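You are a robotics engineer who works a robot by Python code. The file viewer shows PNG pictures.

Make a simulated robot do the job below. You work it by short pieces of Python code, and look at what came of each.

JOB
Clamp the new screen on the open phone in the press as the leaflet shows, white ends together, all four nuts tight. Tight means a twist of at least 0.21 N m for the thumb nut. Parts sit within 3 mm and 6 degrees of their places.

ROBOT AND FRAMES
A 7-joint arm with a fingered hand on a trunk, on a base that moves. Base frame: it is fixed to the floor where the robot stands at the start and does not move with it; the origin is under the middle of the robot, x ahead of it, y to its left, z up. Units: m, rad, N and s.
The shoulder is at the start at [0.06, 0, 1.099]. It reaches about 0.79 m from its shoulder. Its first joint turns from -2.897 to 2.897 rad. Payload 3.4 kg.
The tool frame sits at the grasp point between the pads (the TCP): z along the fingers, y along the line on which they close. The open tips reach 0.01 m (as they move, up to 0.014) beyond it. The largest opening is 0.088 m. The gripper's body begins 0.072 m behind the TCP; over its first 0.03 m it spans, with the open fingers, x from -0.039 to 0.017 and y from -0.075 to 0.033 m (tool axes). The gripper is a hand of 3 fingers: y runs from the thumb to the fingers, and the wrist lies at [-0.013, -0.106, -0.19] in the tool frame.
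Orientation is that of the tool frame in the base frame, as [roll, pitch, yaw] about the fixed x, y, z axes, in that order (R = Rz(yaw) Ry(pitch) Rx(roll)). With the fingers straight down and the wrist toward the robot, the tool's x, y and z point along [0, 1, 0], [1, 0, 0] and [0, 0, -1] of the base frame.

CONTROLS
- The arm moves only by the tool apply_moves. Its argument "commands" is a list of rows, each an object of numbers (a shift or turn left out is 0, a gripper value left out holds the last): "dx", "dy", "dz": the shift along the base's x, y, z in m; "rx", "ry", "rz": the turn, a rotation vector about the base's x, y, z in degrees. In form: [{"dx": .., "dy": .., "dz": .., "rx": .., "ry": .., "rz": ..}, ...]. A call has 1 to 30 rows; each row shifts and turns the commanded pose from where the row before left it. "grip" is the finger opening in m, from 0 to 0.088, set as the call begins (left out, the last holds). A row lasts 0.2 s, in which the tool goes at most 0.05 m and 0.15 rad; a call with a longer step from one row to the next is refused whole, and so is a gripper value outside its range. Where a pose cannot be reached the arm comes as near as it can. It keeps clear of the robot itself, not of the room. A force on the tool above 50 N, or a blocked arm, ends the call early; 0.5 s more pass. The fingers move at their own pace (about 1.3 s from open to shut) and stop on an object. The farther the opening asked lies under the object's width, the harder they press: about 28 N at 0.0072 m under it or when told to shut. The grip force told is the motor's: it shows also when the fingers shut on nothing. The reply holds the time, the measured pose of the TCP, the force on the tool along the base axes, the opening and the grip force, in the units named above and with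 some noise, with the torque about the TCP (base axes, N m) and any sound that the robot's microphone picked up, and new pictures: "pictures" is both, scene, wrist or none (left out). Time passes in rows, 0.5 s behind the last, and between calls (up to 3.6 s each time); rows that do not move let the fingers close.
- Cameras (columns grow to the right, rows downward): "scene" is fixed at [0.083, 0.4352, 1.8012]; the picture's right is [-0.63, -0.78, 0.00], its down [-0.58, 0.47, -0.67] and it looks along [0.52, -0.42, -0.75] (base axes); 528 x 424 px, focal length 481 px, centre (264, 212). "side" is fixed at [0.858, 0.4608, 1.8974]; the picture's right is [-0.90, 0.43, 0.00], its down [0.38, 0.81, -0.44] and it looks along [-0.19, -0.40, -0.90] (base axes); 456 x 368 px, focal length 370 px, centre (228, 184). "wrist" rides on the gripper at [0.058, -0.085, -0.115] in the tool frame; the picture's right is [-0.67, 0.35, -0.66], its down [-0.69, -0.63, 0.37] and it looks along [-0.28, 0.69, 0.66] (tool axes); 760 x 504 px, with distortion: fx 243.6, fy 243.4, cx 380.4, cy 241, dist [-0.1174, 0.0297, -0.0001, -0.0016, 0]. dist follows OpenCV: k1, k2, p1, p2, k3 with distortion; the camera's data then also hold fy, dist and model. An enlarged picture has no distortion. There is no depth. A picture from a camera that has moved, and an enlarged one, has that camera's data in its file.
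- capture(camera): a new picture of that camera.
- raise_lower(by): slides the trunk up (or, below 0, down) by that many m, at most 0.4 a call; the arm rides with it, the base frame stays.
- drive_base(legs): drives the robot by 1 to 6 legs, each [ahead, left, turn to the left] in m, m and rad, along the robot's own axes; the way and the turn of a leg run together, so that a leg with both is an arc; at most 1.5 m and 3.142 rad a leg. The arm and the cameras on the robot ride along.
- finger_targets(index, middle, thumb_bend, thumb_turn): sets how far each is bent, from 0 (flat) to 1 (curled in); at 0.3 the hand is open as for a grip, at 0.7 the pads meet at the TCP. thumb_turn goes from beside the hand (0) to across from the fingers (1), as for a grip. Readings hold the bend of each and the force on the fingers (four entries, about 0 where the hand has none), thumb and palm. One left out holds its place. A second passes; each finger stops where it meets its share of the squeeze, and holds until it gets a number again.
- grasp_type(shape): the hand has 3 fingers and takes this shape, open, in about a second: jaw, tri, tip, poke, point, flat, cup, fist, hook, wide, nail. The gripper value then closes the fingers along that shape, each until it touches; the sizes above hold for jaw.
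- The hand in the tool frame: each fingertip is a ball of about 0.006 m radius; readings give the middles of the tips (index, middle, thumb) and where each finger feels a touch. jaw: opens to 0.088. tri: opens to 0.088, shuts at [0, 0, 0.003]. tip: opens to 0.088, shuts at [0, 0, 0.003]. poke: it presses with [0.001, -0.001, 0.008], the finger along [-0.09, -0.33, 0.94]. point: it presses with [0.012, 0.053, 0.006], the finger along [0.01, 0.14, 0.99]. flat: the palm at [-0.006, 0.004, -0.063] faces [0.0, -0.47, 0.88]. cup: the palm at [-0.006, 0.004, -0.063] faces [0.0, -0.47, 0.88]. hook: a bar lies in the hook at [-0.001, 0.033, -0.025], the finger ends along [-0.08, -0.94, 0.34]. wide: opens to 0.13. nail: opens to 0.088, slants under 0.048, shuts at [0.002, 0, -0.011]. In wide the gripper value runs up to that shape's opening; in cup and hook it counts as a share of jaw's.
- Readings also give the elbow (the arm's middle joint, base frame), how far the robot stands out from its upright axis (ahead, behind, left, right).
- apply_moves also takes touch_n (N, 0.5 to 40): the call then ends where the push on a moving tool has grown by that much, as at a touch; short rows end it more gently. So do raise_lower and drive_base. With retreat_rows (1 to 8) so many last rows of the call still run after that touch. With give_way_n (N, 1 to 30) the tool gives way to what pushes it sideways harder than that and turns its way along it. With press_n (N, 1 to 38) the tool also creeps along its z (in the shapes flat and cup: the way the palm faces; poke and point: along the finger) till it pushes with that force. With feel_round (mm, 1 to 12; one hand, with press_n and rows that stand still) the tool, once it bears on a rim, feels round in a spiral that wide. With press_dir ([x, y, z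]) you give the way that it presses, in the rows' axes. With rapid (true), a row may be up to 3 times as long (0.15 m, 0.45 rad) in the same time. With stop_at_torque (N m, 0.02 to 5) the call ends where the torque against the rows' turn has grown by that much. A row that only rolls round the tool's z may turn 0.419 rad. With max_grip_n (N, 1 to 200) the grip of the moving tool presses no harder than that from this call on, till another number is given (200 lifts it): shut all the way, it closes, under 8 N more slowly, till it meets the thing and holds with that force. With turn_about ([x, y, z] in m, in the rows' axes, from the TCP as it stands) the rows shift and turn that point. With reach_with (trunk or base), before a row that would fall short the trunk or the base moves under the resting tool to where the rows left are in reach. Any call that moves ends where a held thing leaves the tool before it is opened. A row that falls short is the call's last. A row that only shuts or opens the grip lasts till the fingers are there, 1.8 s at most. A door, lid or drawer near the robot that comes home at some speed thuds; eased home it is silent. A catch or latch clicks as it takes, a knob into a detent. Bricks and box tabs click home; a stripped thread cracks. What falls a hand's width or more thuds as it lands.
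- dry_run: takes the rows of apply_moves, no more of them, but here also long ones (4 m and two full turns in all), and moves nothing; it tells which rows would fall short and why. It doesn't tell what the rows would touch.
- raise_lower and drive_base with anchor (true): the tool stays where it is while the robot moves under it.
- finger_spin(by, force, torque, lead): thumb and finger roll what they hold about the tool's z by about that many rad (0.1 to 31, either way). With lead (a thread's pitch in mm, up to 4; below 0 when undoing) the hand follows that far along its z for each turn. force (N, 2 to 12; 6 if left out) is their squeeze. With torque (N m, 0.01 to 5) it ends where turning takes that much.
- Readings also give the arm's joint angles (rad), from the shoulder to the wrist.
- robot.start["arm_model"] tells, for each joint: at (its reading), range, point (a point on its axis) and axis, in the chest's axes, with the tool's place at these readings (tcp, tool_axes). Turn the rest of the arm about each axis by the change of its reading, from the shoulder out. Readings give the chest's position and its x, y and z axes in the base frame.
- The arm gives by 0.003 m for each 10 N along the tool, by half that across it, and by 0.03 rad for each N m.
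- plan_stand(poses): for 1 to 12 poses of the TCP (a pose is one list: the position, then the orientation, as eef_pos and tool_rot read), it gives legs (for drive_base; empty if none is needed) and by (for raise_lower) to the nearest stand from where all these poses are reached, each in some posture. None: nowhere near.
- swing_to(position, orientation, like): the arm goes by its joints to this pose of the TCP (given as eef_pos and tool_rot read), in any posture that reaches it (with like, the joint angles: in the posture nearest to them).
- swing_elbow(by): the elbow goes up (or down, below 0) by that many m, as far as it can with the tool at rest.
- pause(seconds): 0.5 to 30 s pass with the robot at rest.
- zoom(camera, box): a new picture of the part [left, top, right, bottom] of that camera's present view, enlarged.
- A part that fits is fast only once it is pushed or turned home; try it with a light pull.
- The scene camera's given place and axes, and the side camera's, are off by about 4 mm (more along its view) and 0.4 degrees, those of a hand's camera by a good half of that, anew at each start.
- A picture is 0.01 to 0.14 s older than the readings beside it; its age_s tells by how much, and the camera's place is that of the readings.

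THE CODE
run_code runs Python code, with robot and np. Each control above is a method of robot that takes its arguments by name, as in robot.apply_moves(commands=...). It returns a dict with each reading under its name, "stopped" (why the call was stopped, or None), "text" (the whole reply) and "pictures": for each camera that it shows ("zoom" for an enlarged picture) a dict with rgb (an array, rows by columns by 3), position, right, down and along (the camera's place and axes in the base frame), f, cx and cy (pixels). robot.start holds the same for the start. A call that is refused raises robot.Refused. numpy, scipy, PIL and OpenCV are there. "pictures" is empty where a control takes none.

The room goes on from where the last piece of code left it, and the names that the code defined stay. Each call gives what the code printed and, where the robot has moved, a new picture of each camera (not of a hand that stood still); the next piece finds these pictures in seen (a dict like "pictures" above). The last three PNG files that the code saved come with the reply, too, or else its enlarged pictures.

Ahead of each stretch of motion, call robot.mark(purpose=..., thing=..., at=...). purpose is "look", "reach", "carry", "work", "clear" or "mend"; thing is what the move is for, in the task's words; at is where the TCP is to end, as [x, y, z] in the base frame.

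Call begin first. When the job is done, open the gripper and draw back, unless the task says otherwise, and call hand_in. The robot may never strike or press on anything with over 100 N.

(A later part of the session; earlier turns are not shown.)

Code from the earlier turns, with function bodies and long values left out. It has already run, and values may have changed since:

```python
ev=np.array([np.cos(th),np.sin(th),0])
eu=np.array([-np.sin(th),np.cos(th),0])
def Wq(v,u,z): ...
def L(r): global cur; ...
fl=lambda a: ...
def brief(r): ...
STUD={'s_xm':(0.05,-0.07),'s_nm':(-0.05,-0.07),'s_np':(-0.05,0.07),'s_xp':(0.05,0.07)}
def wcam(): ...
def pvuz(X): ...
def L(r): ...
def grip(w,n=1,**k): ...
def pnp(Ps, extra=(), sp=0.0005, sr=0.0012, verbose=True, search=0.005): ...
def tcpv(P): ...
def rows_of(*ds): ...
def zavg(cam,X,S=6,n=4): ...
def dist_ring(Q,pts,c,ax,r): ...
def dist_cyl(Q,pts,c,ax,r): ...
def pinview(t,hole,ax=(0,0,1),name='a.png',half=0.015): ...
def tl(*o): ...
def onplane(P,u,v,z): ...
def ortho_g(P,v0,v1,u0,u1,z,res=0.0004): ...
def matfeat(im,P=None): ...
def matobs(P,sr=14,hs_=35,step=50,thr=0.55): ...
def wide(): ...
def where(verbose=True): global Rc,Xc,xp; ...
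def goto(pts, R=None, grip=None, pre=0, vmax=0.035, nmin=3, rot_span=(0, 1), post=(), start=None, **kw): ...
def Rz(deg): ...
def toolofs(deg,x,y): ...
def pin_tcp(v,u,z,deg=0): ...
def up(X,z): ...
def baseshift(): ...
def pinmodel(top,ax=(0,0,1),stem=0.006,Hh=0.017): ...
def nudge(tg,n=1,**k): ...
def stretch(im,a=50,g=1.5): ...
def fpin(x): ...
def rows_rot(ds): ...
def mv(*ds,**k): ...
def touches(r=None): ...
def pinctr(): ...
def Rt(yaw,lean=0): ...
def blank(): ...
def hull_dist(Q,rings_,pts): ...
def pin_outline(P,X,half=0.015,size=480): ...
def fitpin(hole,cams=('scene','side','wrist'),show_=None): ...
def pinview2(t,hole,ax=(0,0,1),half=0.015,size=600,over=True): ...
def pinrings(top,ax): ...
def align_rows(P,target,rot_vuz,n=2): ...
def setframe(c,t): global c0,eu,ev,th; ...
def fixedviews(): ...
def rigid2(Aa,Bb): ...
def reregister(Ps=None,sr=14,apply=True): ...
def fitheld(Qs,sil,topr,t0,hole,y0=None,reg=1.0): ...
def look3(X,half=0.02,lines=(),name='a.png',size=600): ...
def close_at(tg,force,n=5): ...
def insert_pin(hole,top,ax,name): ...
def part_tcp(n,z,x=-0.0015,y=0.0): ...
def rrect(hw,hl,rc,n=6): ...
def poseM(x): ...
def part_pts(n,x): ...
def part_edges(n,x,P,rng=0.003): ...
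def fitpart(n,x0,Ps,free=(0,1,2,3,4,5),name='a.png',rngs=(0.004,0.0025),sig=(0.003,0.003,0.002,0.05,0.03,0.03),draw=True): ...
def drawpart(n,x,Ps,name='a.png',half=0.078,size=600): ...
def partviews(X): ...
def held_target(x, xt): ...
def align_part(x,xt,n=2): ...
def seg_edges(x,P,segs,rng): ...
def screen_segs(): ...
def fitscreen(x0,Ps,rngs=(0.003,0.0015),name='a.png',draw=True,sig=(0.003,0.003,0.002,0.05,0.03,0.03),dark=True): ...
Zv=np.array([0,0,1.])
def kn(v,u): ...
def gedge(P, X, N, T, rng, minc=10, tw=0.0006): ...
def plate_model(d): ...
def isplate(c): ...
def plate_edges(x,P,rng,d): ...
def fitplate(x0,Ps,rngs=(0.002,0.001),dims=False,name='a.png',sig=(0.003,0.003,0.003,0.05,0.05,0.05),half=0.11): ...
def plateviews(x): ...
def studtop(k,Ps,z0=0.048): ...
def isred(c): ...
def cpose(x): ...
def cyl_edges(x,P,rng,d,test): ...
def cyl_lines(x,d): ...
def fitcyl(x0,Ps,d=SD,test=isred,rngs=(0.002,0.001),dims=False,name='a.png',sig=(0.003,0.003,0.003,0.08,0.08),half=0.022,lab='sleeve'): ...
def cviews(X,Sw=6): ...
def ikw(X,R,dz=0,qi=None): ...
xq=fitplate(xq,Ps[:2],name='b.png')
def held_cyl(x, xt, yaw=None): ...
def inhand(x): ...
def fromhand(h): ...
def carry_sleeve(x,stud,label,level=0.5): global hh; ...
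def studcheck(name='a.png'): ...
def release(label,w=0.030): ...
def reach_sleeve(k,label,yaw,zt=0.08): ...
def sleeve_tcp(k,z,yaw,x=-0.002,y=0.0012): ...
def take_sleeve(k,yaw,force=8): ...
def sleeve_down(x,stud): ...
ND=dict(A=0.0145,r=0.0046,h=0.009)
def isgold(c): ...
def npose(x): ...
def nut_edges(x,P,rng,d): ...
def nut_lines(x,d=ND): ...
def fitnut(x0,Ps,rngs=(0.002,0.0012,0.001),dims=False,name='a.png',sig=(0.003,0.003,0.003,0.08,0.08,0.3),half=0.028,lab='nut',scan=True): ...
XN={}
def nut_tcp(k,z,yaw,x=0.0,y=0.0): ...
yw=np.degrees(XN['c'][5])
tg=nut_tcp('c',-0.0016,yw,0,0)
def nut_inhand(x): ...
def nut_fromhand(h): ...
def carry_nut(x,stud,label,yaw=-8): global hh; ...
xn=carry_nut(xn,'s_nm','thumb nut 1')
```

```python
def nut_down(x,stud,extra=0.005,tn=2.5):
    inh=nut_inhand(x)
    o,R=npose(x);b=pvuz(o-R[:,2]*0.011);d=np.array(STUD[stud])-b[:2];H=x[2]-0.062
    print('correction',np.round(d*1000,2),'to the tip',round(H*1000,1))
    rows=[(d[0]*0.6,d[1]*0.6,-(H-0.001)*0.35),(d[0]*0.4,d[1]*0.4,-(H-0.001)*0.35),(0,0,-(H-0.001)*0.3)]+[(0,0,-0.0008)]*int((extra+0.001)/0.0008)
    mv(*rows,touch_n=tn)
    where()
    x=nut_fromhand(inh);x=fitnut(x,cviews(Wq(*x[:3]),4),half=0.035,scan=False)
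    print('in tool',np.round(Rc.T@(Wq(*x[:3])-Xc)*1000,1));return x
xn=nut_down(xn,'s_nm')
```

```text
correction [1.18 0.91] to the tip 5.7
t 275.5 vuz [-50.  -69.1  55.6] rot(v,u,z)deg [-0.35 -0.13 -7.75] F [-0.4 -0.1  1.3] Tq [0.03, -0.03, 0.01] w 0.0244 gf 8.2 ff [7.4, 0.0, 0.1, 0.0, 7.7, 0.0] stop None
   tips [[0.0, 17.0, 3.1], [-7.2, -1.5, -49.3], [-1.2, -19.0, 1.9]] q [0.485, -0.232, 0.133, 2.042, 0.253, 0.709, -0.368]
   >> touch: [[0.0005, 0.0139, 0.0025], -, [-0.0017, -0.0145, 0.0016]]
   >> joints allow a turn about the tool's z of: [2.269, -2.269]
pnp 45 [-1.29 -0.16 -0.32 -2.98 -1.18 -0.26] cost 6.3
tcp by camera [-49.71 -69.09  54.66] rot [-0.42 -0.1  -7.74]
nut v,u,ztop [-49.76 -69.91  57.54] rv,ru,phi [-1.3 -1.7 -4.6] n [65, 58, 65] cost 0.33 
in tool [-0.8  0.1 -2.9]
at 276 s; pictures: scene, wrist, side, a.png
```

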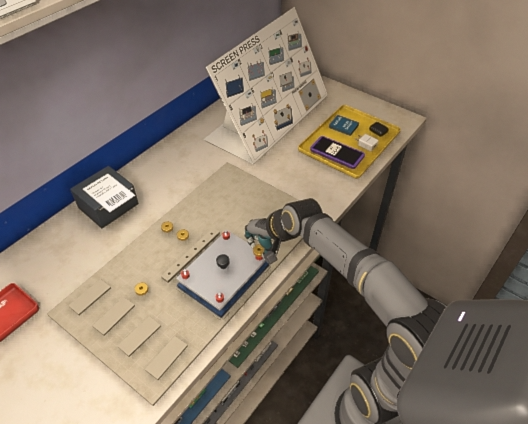

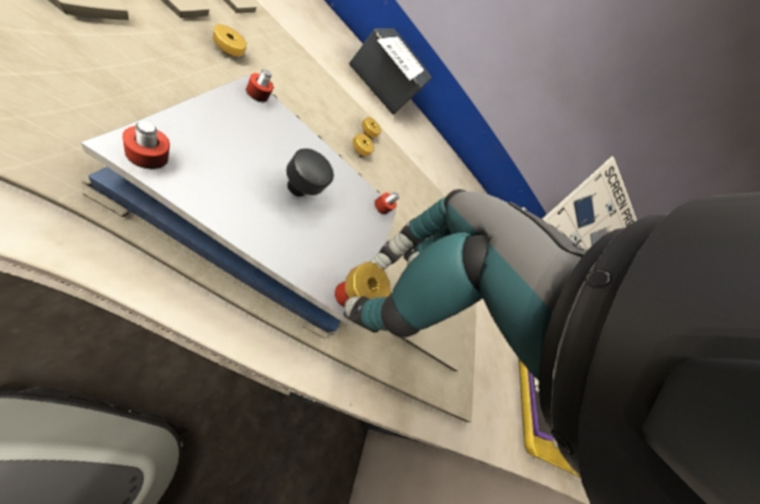

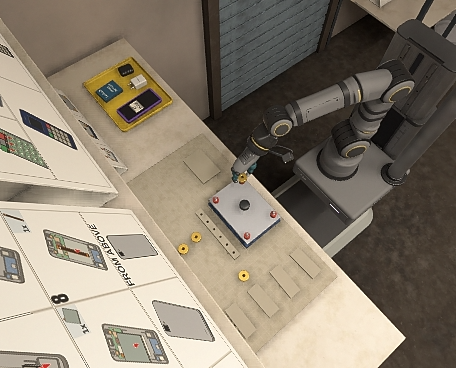

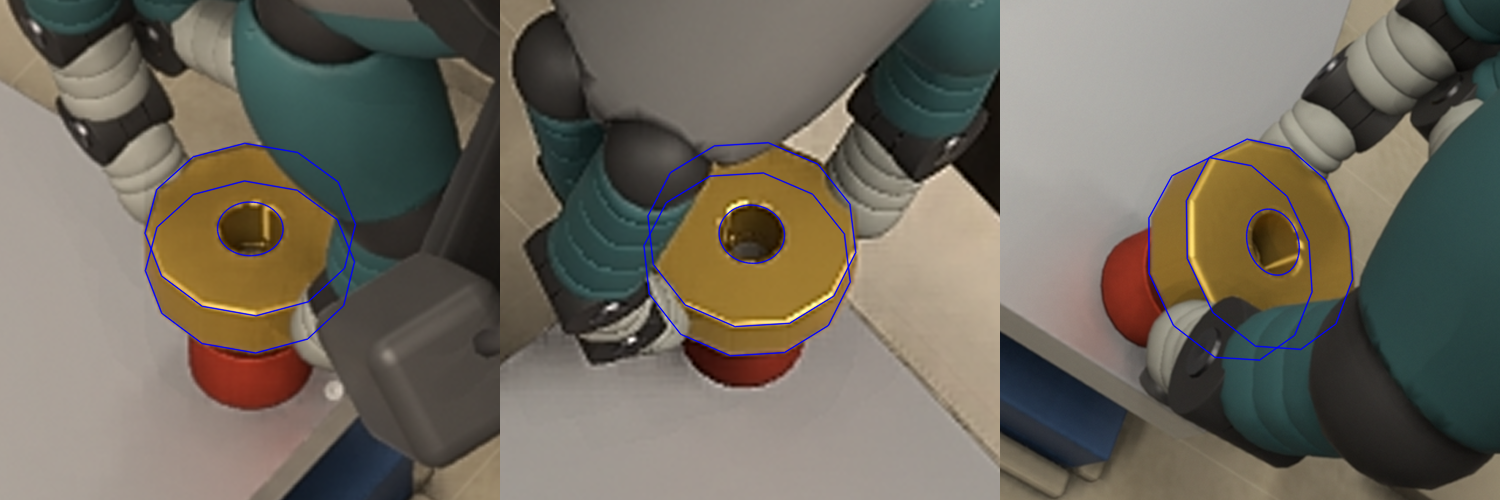

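```python
robot.mark(purpose='work',thing='thumb nut 1',at=fl(Wq(-0.05,-0.07,0.05)))
r=L(robot.finger_spin(by=6.28,force=6,torque=0.08,lead=1.25));brief(r)
where()
x0=xn.copy();x0[2]-=0.001
xn=fitnut(x0,cviews(Wq(*x0[:3]),4),half=0.035)
print('in tool',np.round(Rc.T@(Wq(*xn[:3])-Xc)*1000,1))
```

```text
t 297.9 vuz [-48.5 -69.   51.5] rot(v,u,z)deg [-0.35 -0.13 -7.75] F [ 0.9 -0.4 -0.9] Tq [0.01, 0.04, 0.0] w 0.0287 gf 0.1 ff [0.0, 0.1, 0.0, 0.0, 0.2, 0.1] stop None
   tips [[6.9, 20.4, 4.1], [-8.0, -2.4, -43.1], [-8.0, -20.7, 3.0]] q [0.483, -0.232, 0.133, 2.049, 0.253, 0.702, -0.368]
   >> fingers rolled: 6.231
   >> strokes: 11
pnp 41 [-0.94 -0.   -0.36 -1.32 -1.04 -0.62] cost 5.1
tcp by camera [-49.7  -68.92  52.17] rot [-0.43 -0.04 -7.72]
nut v,u,ztop [-49.76 -69.79  56.05] rv,ru,phi [-2.5 -1.3 -2.5] n [73, 59, 81] cost 0.34 
in tool [-0.9  0.1 -3.9]
at 298 s; pictures: scene, wrist, side, a.png
```

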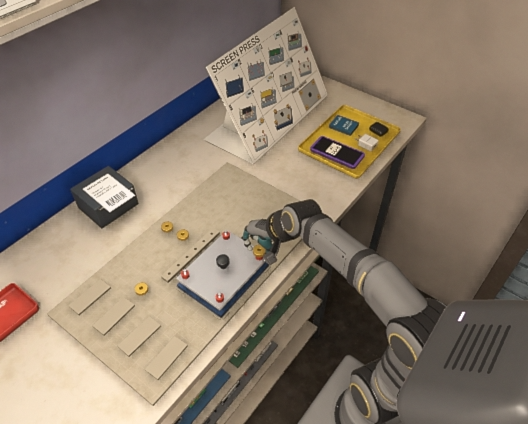

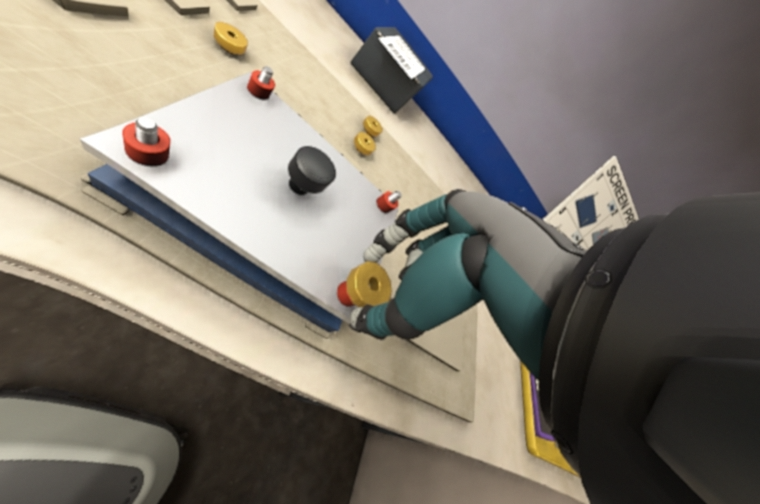

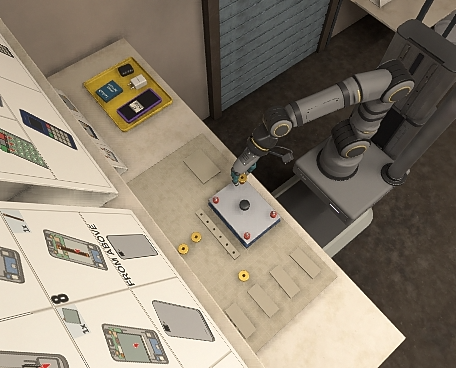

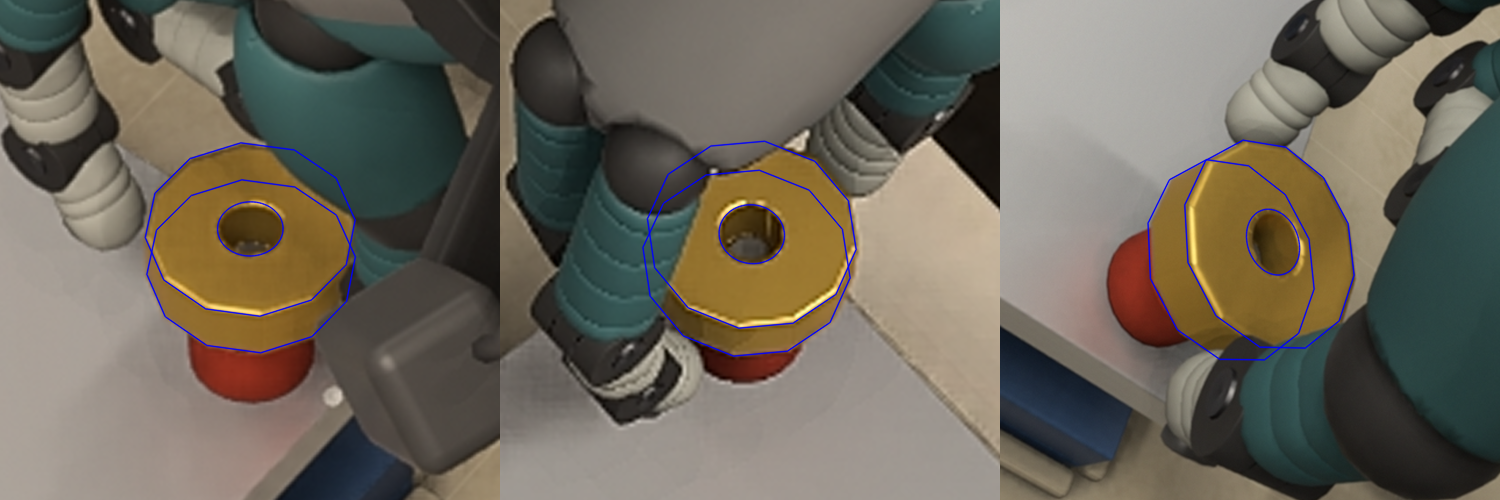

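```python
_ne=nut_edges
def nut_edges(x,P,rng,d): return [e for e in _ne(x,P,rng,d) if e[1] in 'Rb']
ND.update(A=0.0145,h=0.0092)
Pd=cviews(Wq(*XN['d'][:3]),6)
xd=fitnut(XN['d'],Pd,dims=True,scan=False,sig=(0.003,0.003,0.003,1e-4,1e-4,0.3),name='b.png')
xd=fitnut(xd,Pd,scan=False,name='b.png')
Pn=cviews(Wq(*xn[:3]),4)
xn=fitnut(xn,Pn,half=0.025,scan=False)
xn_=fitnut(xn*[1,1,1,0,0,1],Pn,half=0.025,scan=False,sig=(0.003,0.003,0.003,1e-4,1e-4,0.3),name='c.png')
```

```text
nut v,u,ztop [124.28 143.56   0.09] rv,ru,phi [ 0.  -0.   4.9] n [48, 40, 44] cost 0.33 {'A': np.float64(14.14), 'r': np.float64(4.57), 'h': np.float64(9.62)}
nut v,u,ztop [124.28 143.56   0.11] rv,ru,phi [-0.2 -0.1  4.8] n [48, 40, 44] cost 0.34 
nut v,u,ztop [-49.71 -69.79  56.34] rv,ru,phi [-2.1 -0.2 -3.4] n [33, 26, 42] cost 0.43 
nut v,u,ztop [-49.71 -69.83  56.47] rv,ru,phi [-0.  -0.  -2.3] n [33, 29, 38] cost 0.52
at 298 s; pictures: b.png, a.png, c.png
```

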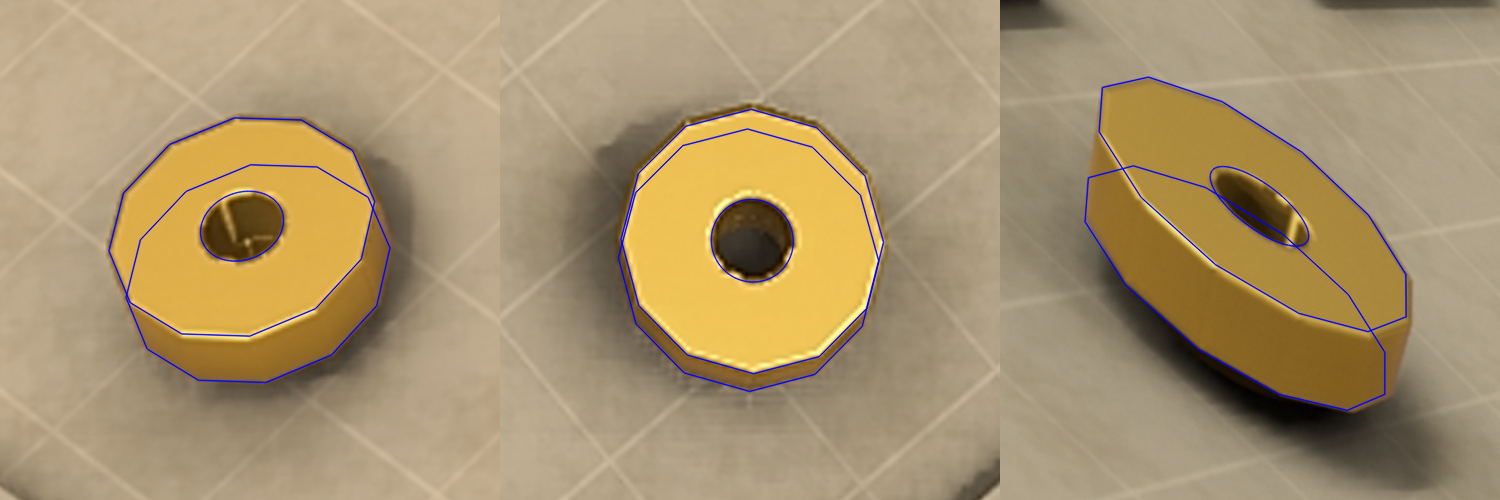

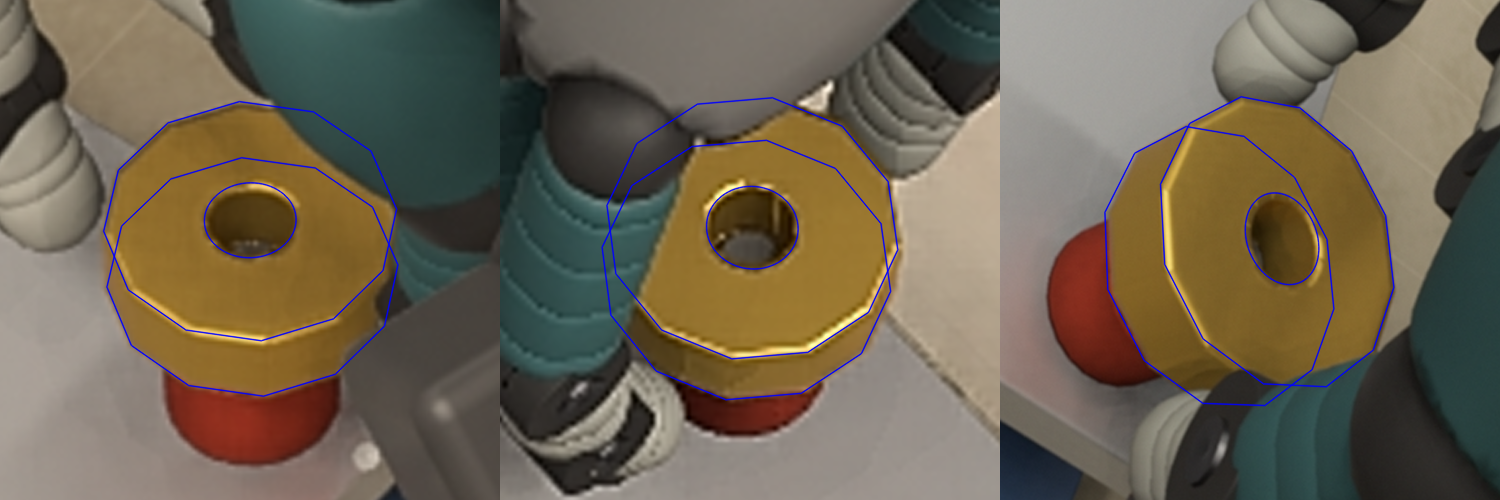

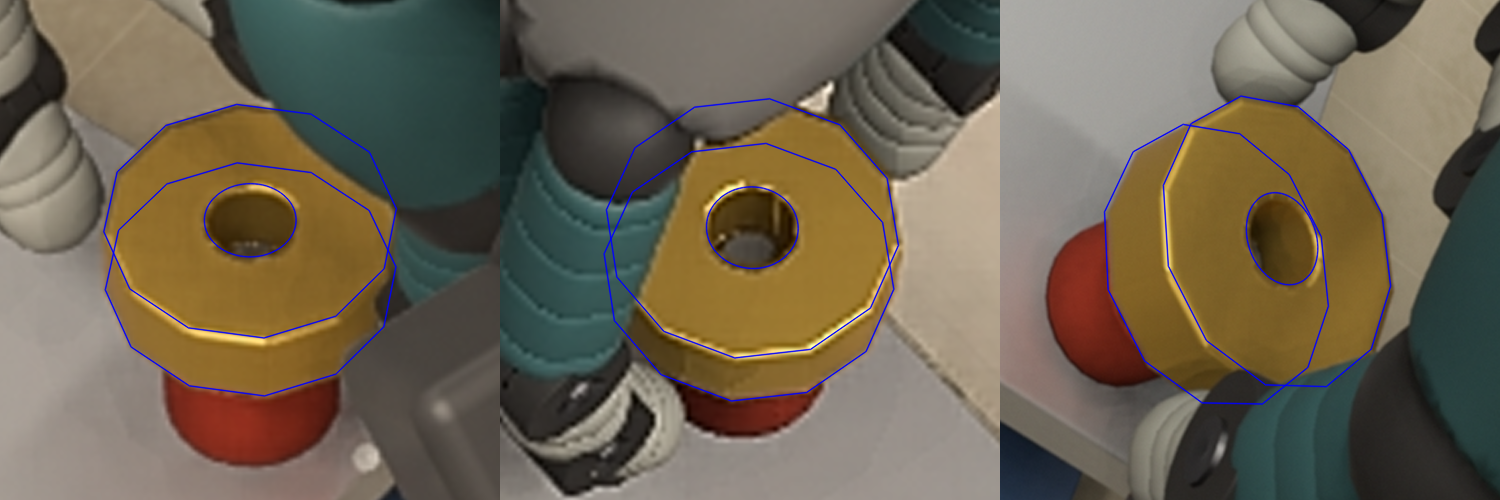

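```python
def nutcheck(x0,name='a.png',scan=True):
    x=np.array(x0,float);x[3:5]=0
    x=fitnut(x,cviews(Wq(*x[:3]),4),half=0.032,sig=(0.003,0.003,0.003,1e-4,1e-4,0.3),name=name,scan=scan)
    print('in tool',np.round(Rc.T@(Wq(*x[:3])-Xc)*1000,1));return x
r=L(robot.finger_spin(by=17,force=6,torque=0.07,lead=0.5));brief(r)
where()
x0=xn.copy();x0[2]-=0.00125*r['fingers rolled']/6.28
xn=nutcheck(x0)
xq=fitplate(xq,plateviews(xq),name='b.png')
```

```text
t 353.7 vuz [-49.5 -68.8  51.7] rot(v,u,z)deg [-0.35 -0.13 -7.75] F [-0.1  0.7  0.9] Tq [0.0, 0.03, 0.02] w 0.0253 gf 0.1 ff [0.1, 0.0, 0.1, 0.0, 0.1, 0.0] stop None
   tips [[9.0, 20.0, 4.1], [-7.2, -2.0, -43.3], [-8.3, -20.9, 2.7]] q [0.483, -0.23, 0.131, 2.053, 0.255, 0.698, -0.37]
   >> mean force: [-0.61, -0.27, 0.27]
   >> fingers rolled: 17.017
   >> strokes: 27
pnp 39 [-0.56  0.23 -0.79 -1.26 -2.1  -0.92] cost 5.1
tcp by camera [-49.69 -69.1   50.81] rot [-0.42 -0.03 -7.72]
nut v,u,ztop [-49.87 -69.68  52.77] rv,ru,phi [-0.  -0.  14.2] n [28, 31, 36] cost 0.41 
in tool [-0.6 -0.1 -2. ]
plate v,u,ztop [-0.34 -0.63 27.8 ] yaw,rv,ru [-0.04 -0.16 -2.68] n [127, 134, 105, 25, 36, 19] mad 0.079
at 354 s; pictures: scene, wrist, side, a.png, b.png
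```

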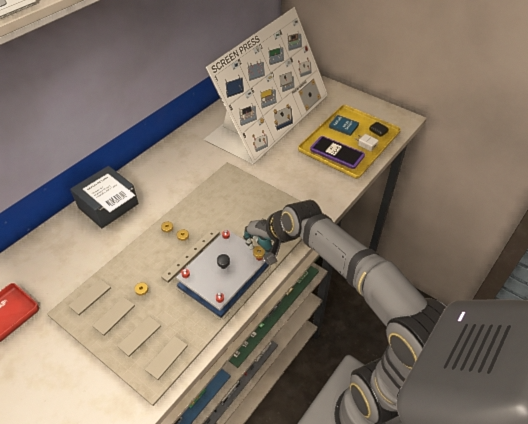

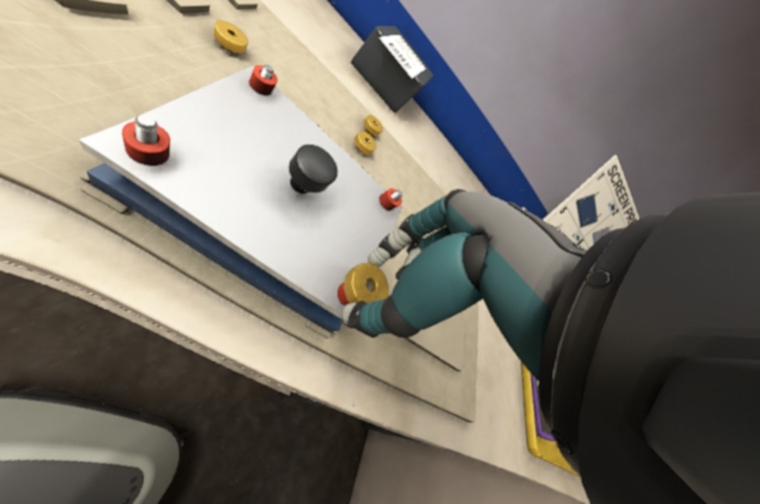

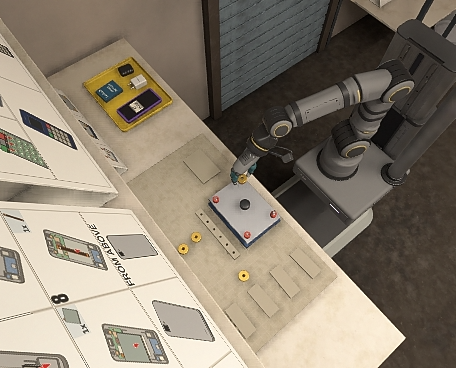

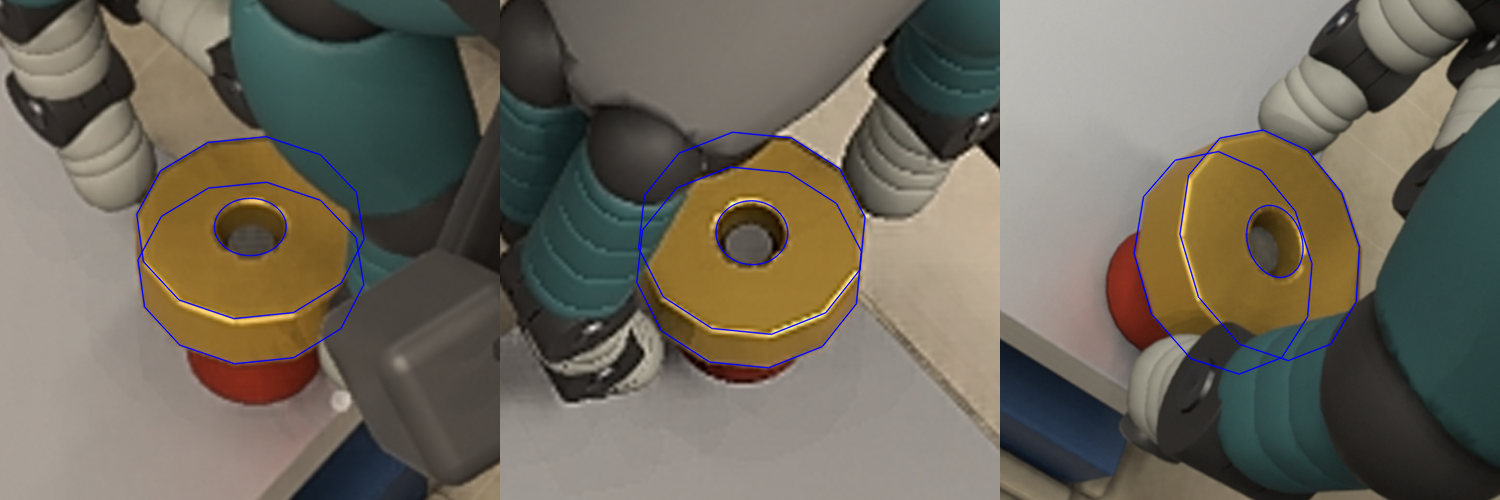

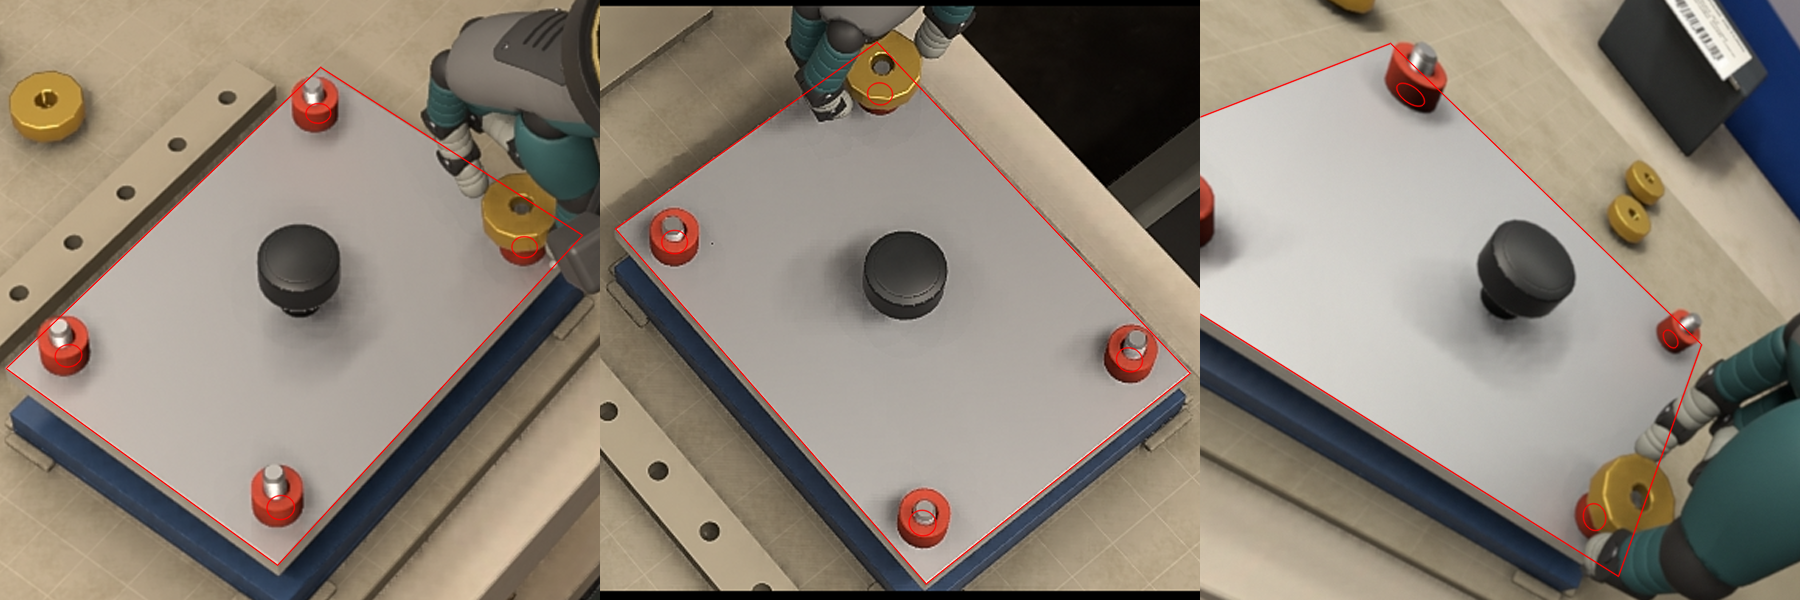

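```python
robot.mark(purpose='mend',thing='thumb nut 1',at=fl(Xc))
r=L(robot.finger_spin(by=-3.0,force=6));brief(r)
where()
x0=xn.copy();x0[2]+=0.0006
xn=nutcheck(x0)
x0=xq.copy();x0[2]=0.0268;x0[5]=np.radians(-0.7)
xq=fitplate(x0,plateviews(x0),name='b.png',rngs=(0.003,0.002,0.001))
```

```text
t 370.7 vuz [-49.5 -68.9  51.7] rot(v,u,z)deg [-0.35 -0.13 -7.75] F [-0.3  0.3 -0.5] Tq [0.01, 0.01, -0.01] w 0.0259 gf 0.1 ff [0.0, 0.1, 0.0, 0.0, 0.0, 0.0] stop None
   tips [[0.0, 21.9, 4.6], [-6.5, -3.1, -41.5], [0.3, -22.8, 2.6]] q [0.483, -0.23, 0.131, 2.053, 0.255, 0.698, -0.37]
   >> mean force: [-0.33, -0.36, 0.18]
   >> fingers rolled: -2.967
   >> strokes: 7
pnp 39 [-0.58  0.44 -0.89 -1.6  -2.31 -1.33] cost 6.0
tcp by camera [-49.7  -69.05  50.73] rot [-0.44 -0.04 -7.75]
nut v,u,ztop [-49.9  -69.67  53.58] rv,ru,phi [ -0.   -0.  -11.2] n [27, 32, 35] cost 0.45 
in tool [-0.7 -0.1 -2.8]
plate v,u,ztop [-0.39  0.1  26.54] yaw,rv,ru [-0.02 -0.26 -0.2 ] n [123, 139, 96, 26, 35, 14] mad 0.062
at 371 s; pictures: scene, wrist, side, a.png, b.png
```

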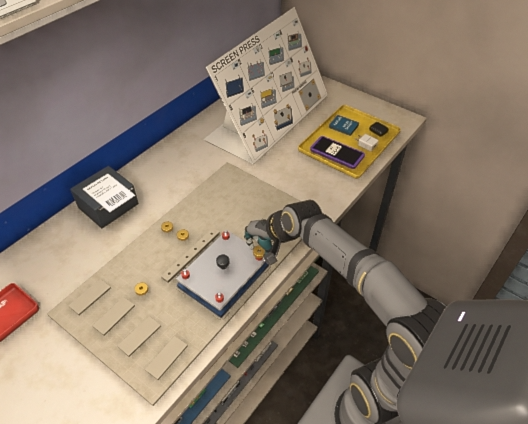

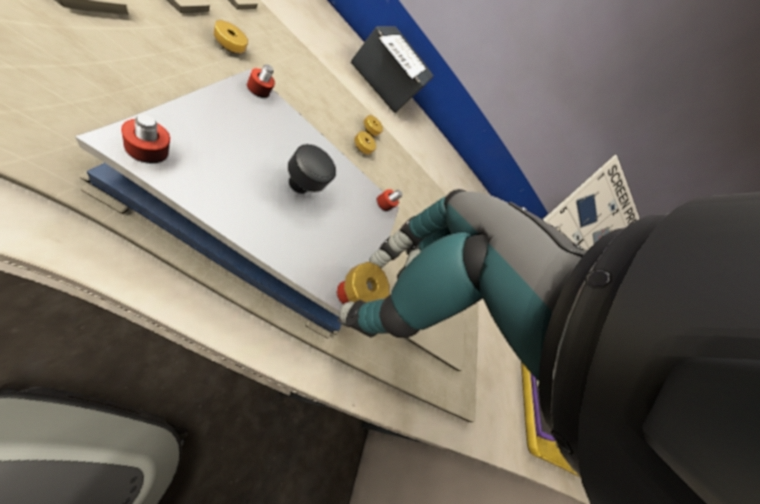

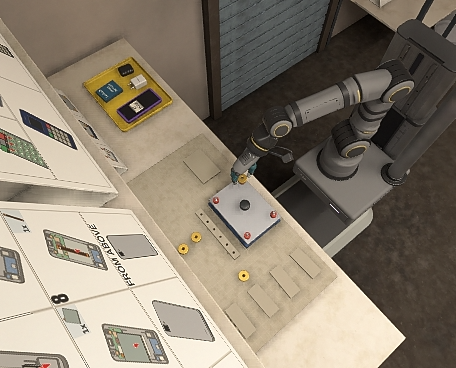

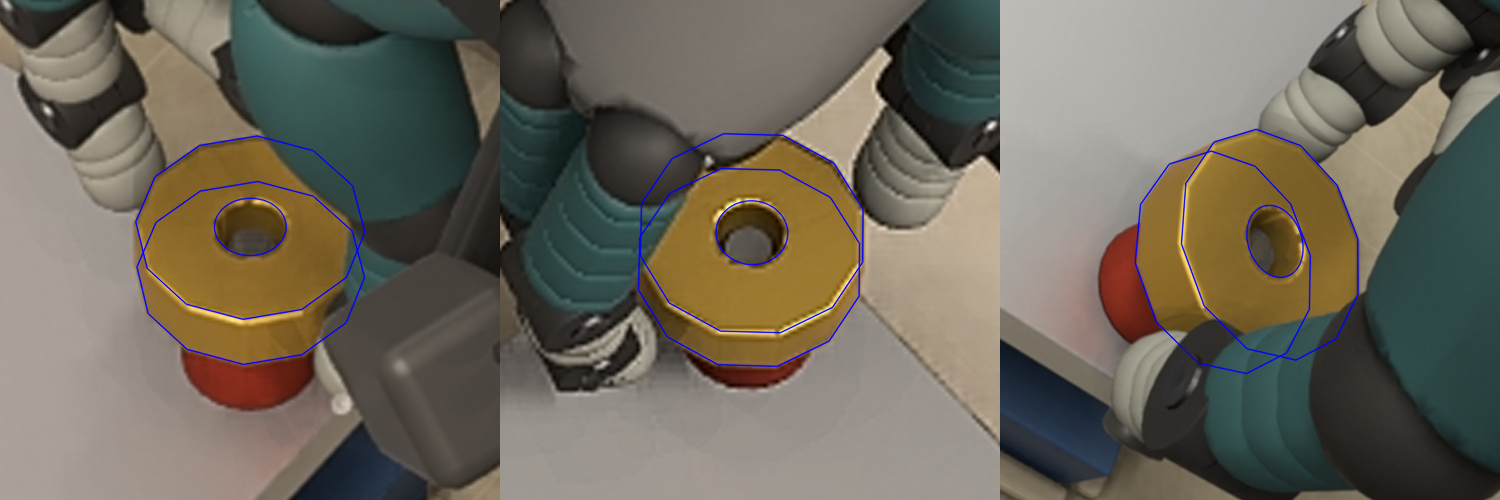

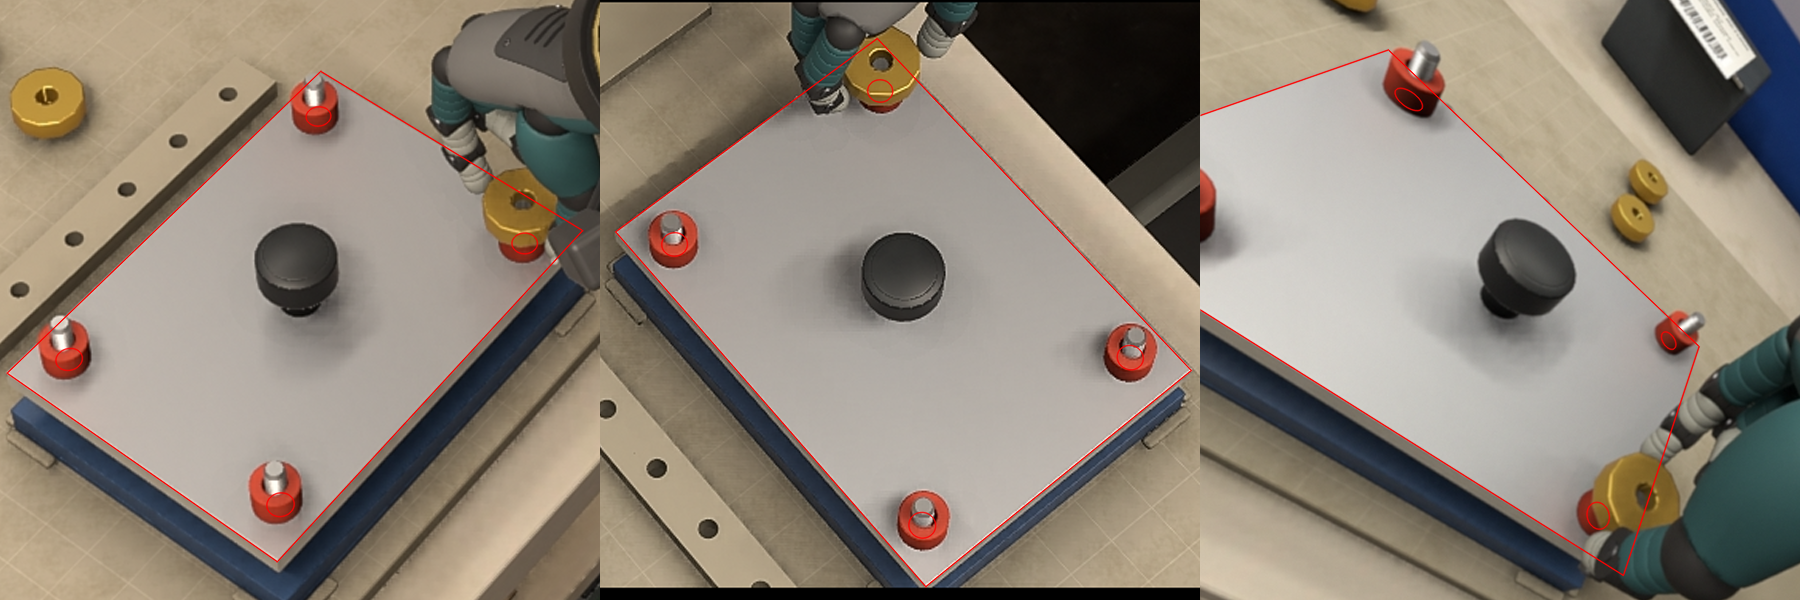

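```python
NH={'s_nm':xn.copy()}
def reach_nut(k,label,prev,yaw=None):
    XN[k]=fitnut(XN[k],cviews(Wq(*XN[k][:3]),5)[:2],sig=(0.003,0.003,0.003,1e-4,1e-4,0.3),name=None,lab=k,rngs=(0.003,0.0015,0.001))
    yw=np.degrees(XN[k][5]) if yaw is None else yaw
    robot.mark(purpose='clear',thing=prev,at=fl(up(Xc,0.08)))
    grip(0.039);where()
    tg=nut_tcp(k,0.013,yw)
    robot.mark(purpose='reach',thing=label,at=fl(up(tg,-0.002)))
    a=up(Xc,0.085);b=up(tg,0.08)
    goto([up(Xc,0.074),a*0.95+b*0.05,(a+b)/2,a*0.05+b*0.95,up(tg,0.035),tg],Rt(yw),rot_span=(0.15,0.8))
    where()
    XN[k]=fitnut(XN[k],cviews(Wq(*XN[k][:3]),4),sig=(0.003,0.003,0.003,1e-4,1e-4,0.3),scan=False,half=0.035,lab=k)
    return yw
yw=reach_nut('d','thumb nut 2','thumb nut 1')
```

```text
d v,u,ztop [124.25 143.55  -0.25] rv,ru,phi [ 0.  -0.   4.5] n [48, 40] cost 0.24 
t 371.4 vuz [-49.5 -68.9  51.7] rot(v,u,z)deg [-0.35 -0.13 -7.75] F [-0.6 -0.5  0.4] Tq [-0.01, 0.01, 0.0] w 0.0385 gf 0.1 ff [0.1, 0.0, 0.0, 0.0, 0.0, 0.1] stop None
   tips [[-0.6, 25.2, 3.1], [-6.9, -3.2, -40.2], [-0.5, -25.8, 1.5]] q [0.483, -0.23, 0.131, 2.053, 0.255, 0.698, -0.37]
   >> mean force: [0.03, -0.16, 0.57]
   >> joints allow a turn about the tool's z of: [2.269, -2.269]
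pnp 38 [-0.6   0.42 -0.84 -1.46 -2.31 -1.29] cost 4.7
tcp by camera [-49.71 -69.04  50.78] rot [-0.44 -0.04 -7.74]
t 374.9 vuz [126.4 144.   11.1] rot(v,u,z)deg [0.46 0.05 4.11] F [0.6 1.2 1.1] Tq [-0.01, 0.02, 0.03] w 0.0391 gf 0.0 ff [0.0, 0.0, 0.0, 0.0, 0.0, 0.1] stop None
   tips [[-0.6, 25.2, 3.1], [-6.9, -3.2, -40.2], [-0.5, -25.8, 1.5]] q [0.063, 0.469, 0.391, 1.368, -0.393, 0.719, 0.363]
   >> joints allow a turn about the tool's z of: [1.222, -1.222]
pnp 43 [ 0.47 -0.64 -1.27 -2.26 -1.74 -0.37] cost 4.4
tcp by camera [125.53 143.67  12.68] rot [0.12 0.07 4.15]
d v,u,ztop [124.24 143.56   0.32] rv,ru,phi [ 0.  -0.   3.8] n [16, 13, 40] cost 0.5
at 375 s; pictures: scene, wrist, side, a.png
```

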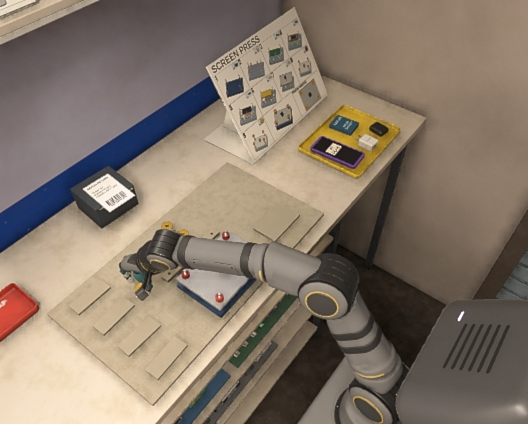

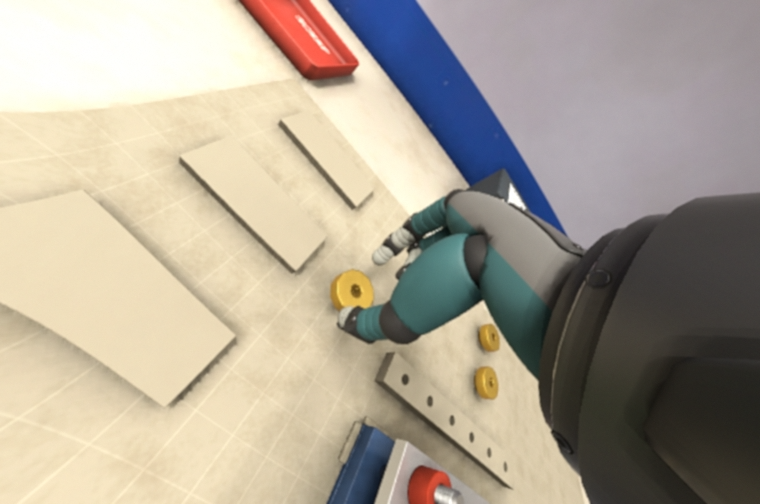

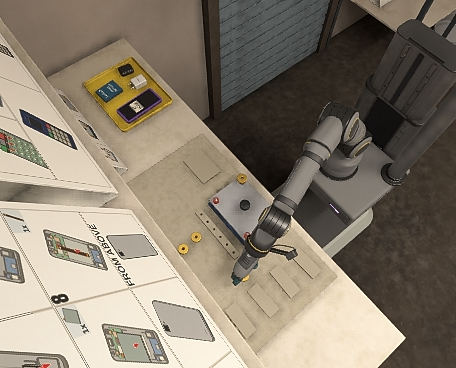

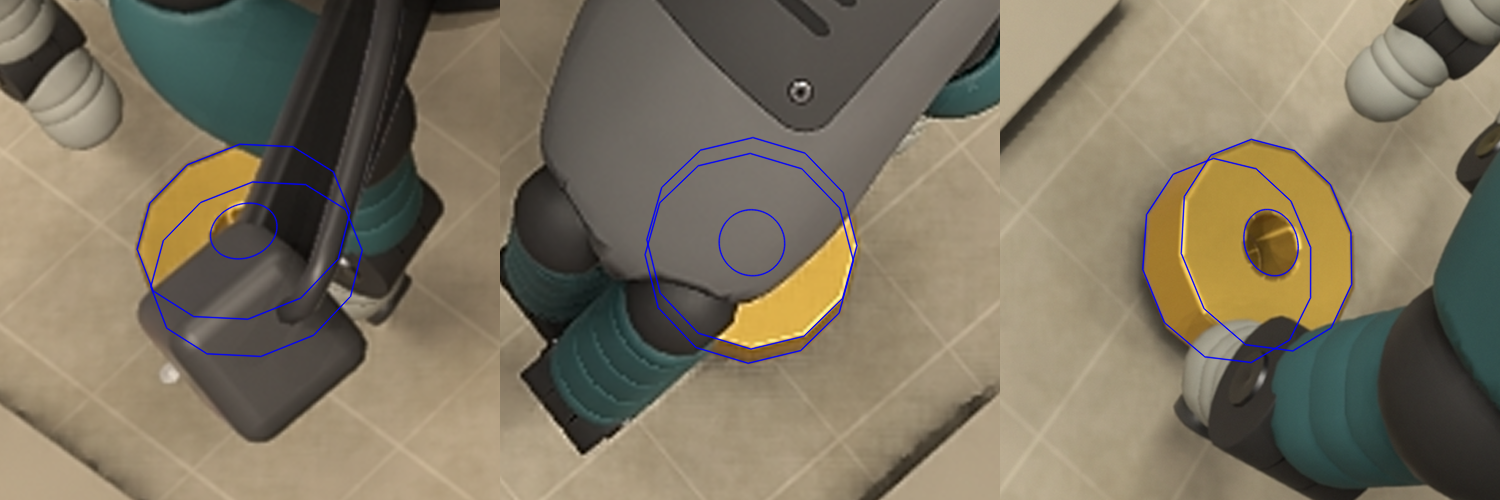

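```python
def take_nut(k,yw):
    tg=nut_tcp(k,-0.0013,yw)
    goto([up(tg,0.004),tg],None,vmax=0.009)
    where()
    close_at(tg,8,n=4)
    where()
    x=fitnut(XN[k],cviews(Wq(*XN[k][:3]),4),scan=False,half=0.035,name='b.png')
    print('in tool',np.round(Rc.T@(Wq(*x[:3])-Xc)*1000,1));return x
xn=take_nut('d',yw)
ok=min(cur['finger forces'][0],cur['finger forces'][4])>3 and 0.02<cur['grip_width']<0.029 and np.abs(xn[3:5]).max()<0.08
print(ok)
if ok: xn=carry_nut(xn,'s_xp','thumb nut 2',yaw=0)
```

```text
t 376.0 vuz [124.2 143.4  -0.7] rot(v,u,z)deg [0.46 0.05 4.11] F [-0.3 -0.   0.4] Tq [0.03, 0.01, 0.01] w 0.0391 gf 0.0 ff [0.0, 0.0, 0.0, 0.1, 0.0, 0.1] stop None
   tips [[-0.6, 25.2, 3.1], [-6.9, -3.2, -40.2], [-0.5, -25.8, 1.5]] q [0.059, 0.471, 0.38, 1.408, -0.403, 0.675, 0.379]
   >> joints allow a turn about the tool's z of: [1.222, -1.396]
pnp 31 [ 0.86 -0.43 -0.29 -1.25 -1.22  0.73] cost 2.9
tcp by camera [123.92 143.54  -1.45] rot [0.11 0.02 4.13]
t 378.0 vuz [124.4 143.3  -0.8] rot(v,u,z)deg [0.46 0.05 4.11] F [0.2 1.1 0.2] Tq [-0.01, 0.0, 0.02] w 0.0257 gf 8.0 ff [7.2, 0.0, 0.0, 0.1, 7.2, 0.1] stop None
   tips [[1.2, 17.3, 3.0], [-7.3, -3.2, -47.3], [0.5, -18.0, 2.4]] q [0.059, 0.473, 0.38, 1.408, -0.403, 0.675, 0.379]
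   >> mean force: [0.03, 0.1, 0.2]
   >> touch: [[0.0003, 0.0142, 0.0038], -, [0.0003, -0.0128, 0.001]]
   >> joints allow a turn about the tool's z of: [1.222, -1.396]
pnp 31 [ 1.17 -0.49 -0.26 -1.2  -0.86  0.72] cost 3.9
tcp by camera [124.37 143.38  -1.55] rot [0.12 0.03 4.14]
nut v,u,ztop [125.01 143.77   0.34] rv,ru,phi [1.4 0.8 3.7] n [9, 10, 31] cost 0.31 
in tool [ 0.3  0.7 -1.9]
True
t 380.3 vuz [49.9 68.8 64.2] rot(v,u,z)deg [-0.23  0.09  0.22] F [-0.4  0.3 -1.2] Tq [0.01, 0.04, 0.03] w 0.0253 gf 7.8 ff [7.2, 0.1, 0.1, 0.0, 7.1, 0.0] stop None
   tips [[1.2, 17.3, 3.0], [-6.6, -1.3, -50.0], [0.5, -18.0, 2.4]] q [0.328, 0.089, 0.442, 1.682, -0.134, 0.738, 0.148]
   >> touch: [[-0.0001, 0.0141, 0.003], -, [0.001, -0.0144, 0.0027]]
   >> joints allow a turn about the tool's z of: [1.745, -1.92]
pnp 78 [-1.12 -0.66 -0.84 -2.25 -1.79 -0.75] cost 14.6
tcp by camera [48.69 68.91 63.83] rot [-0.45  0.11  0.23]
nut v,u,ztop [49.26 69.41 65.93] rv,ru,phi [-0.7  0.5 -2.2] n [14, 16, 31] cost 0.33 
in tool [ 0.5  0.6 -2.1]
at 380 s; pictures: scene, wrist, side, b.png, a.png
```

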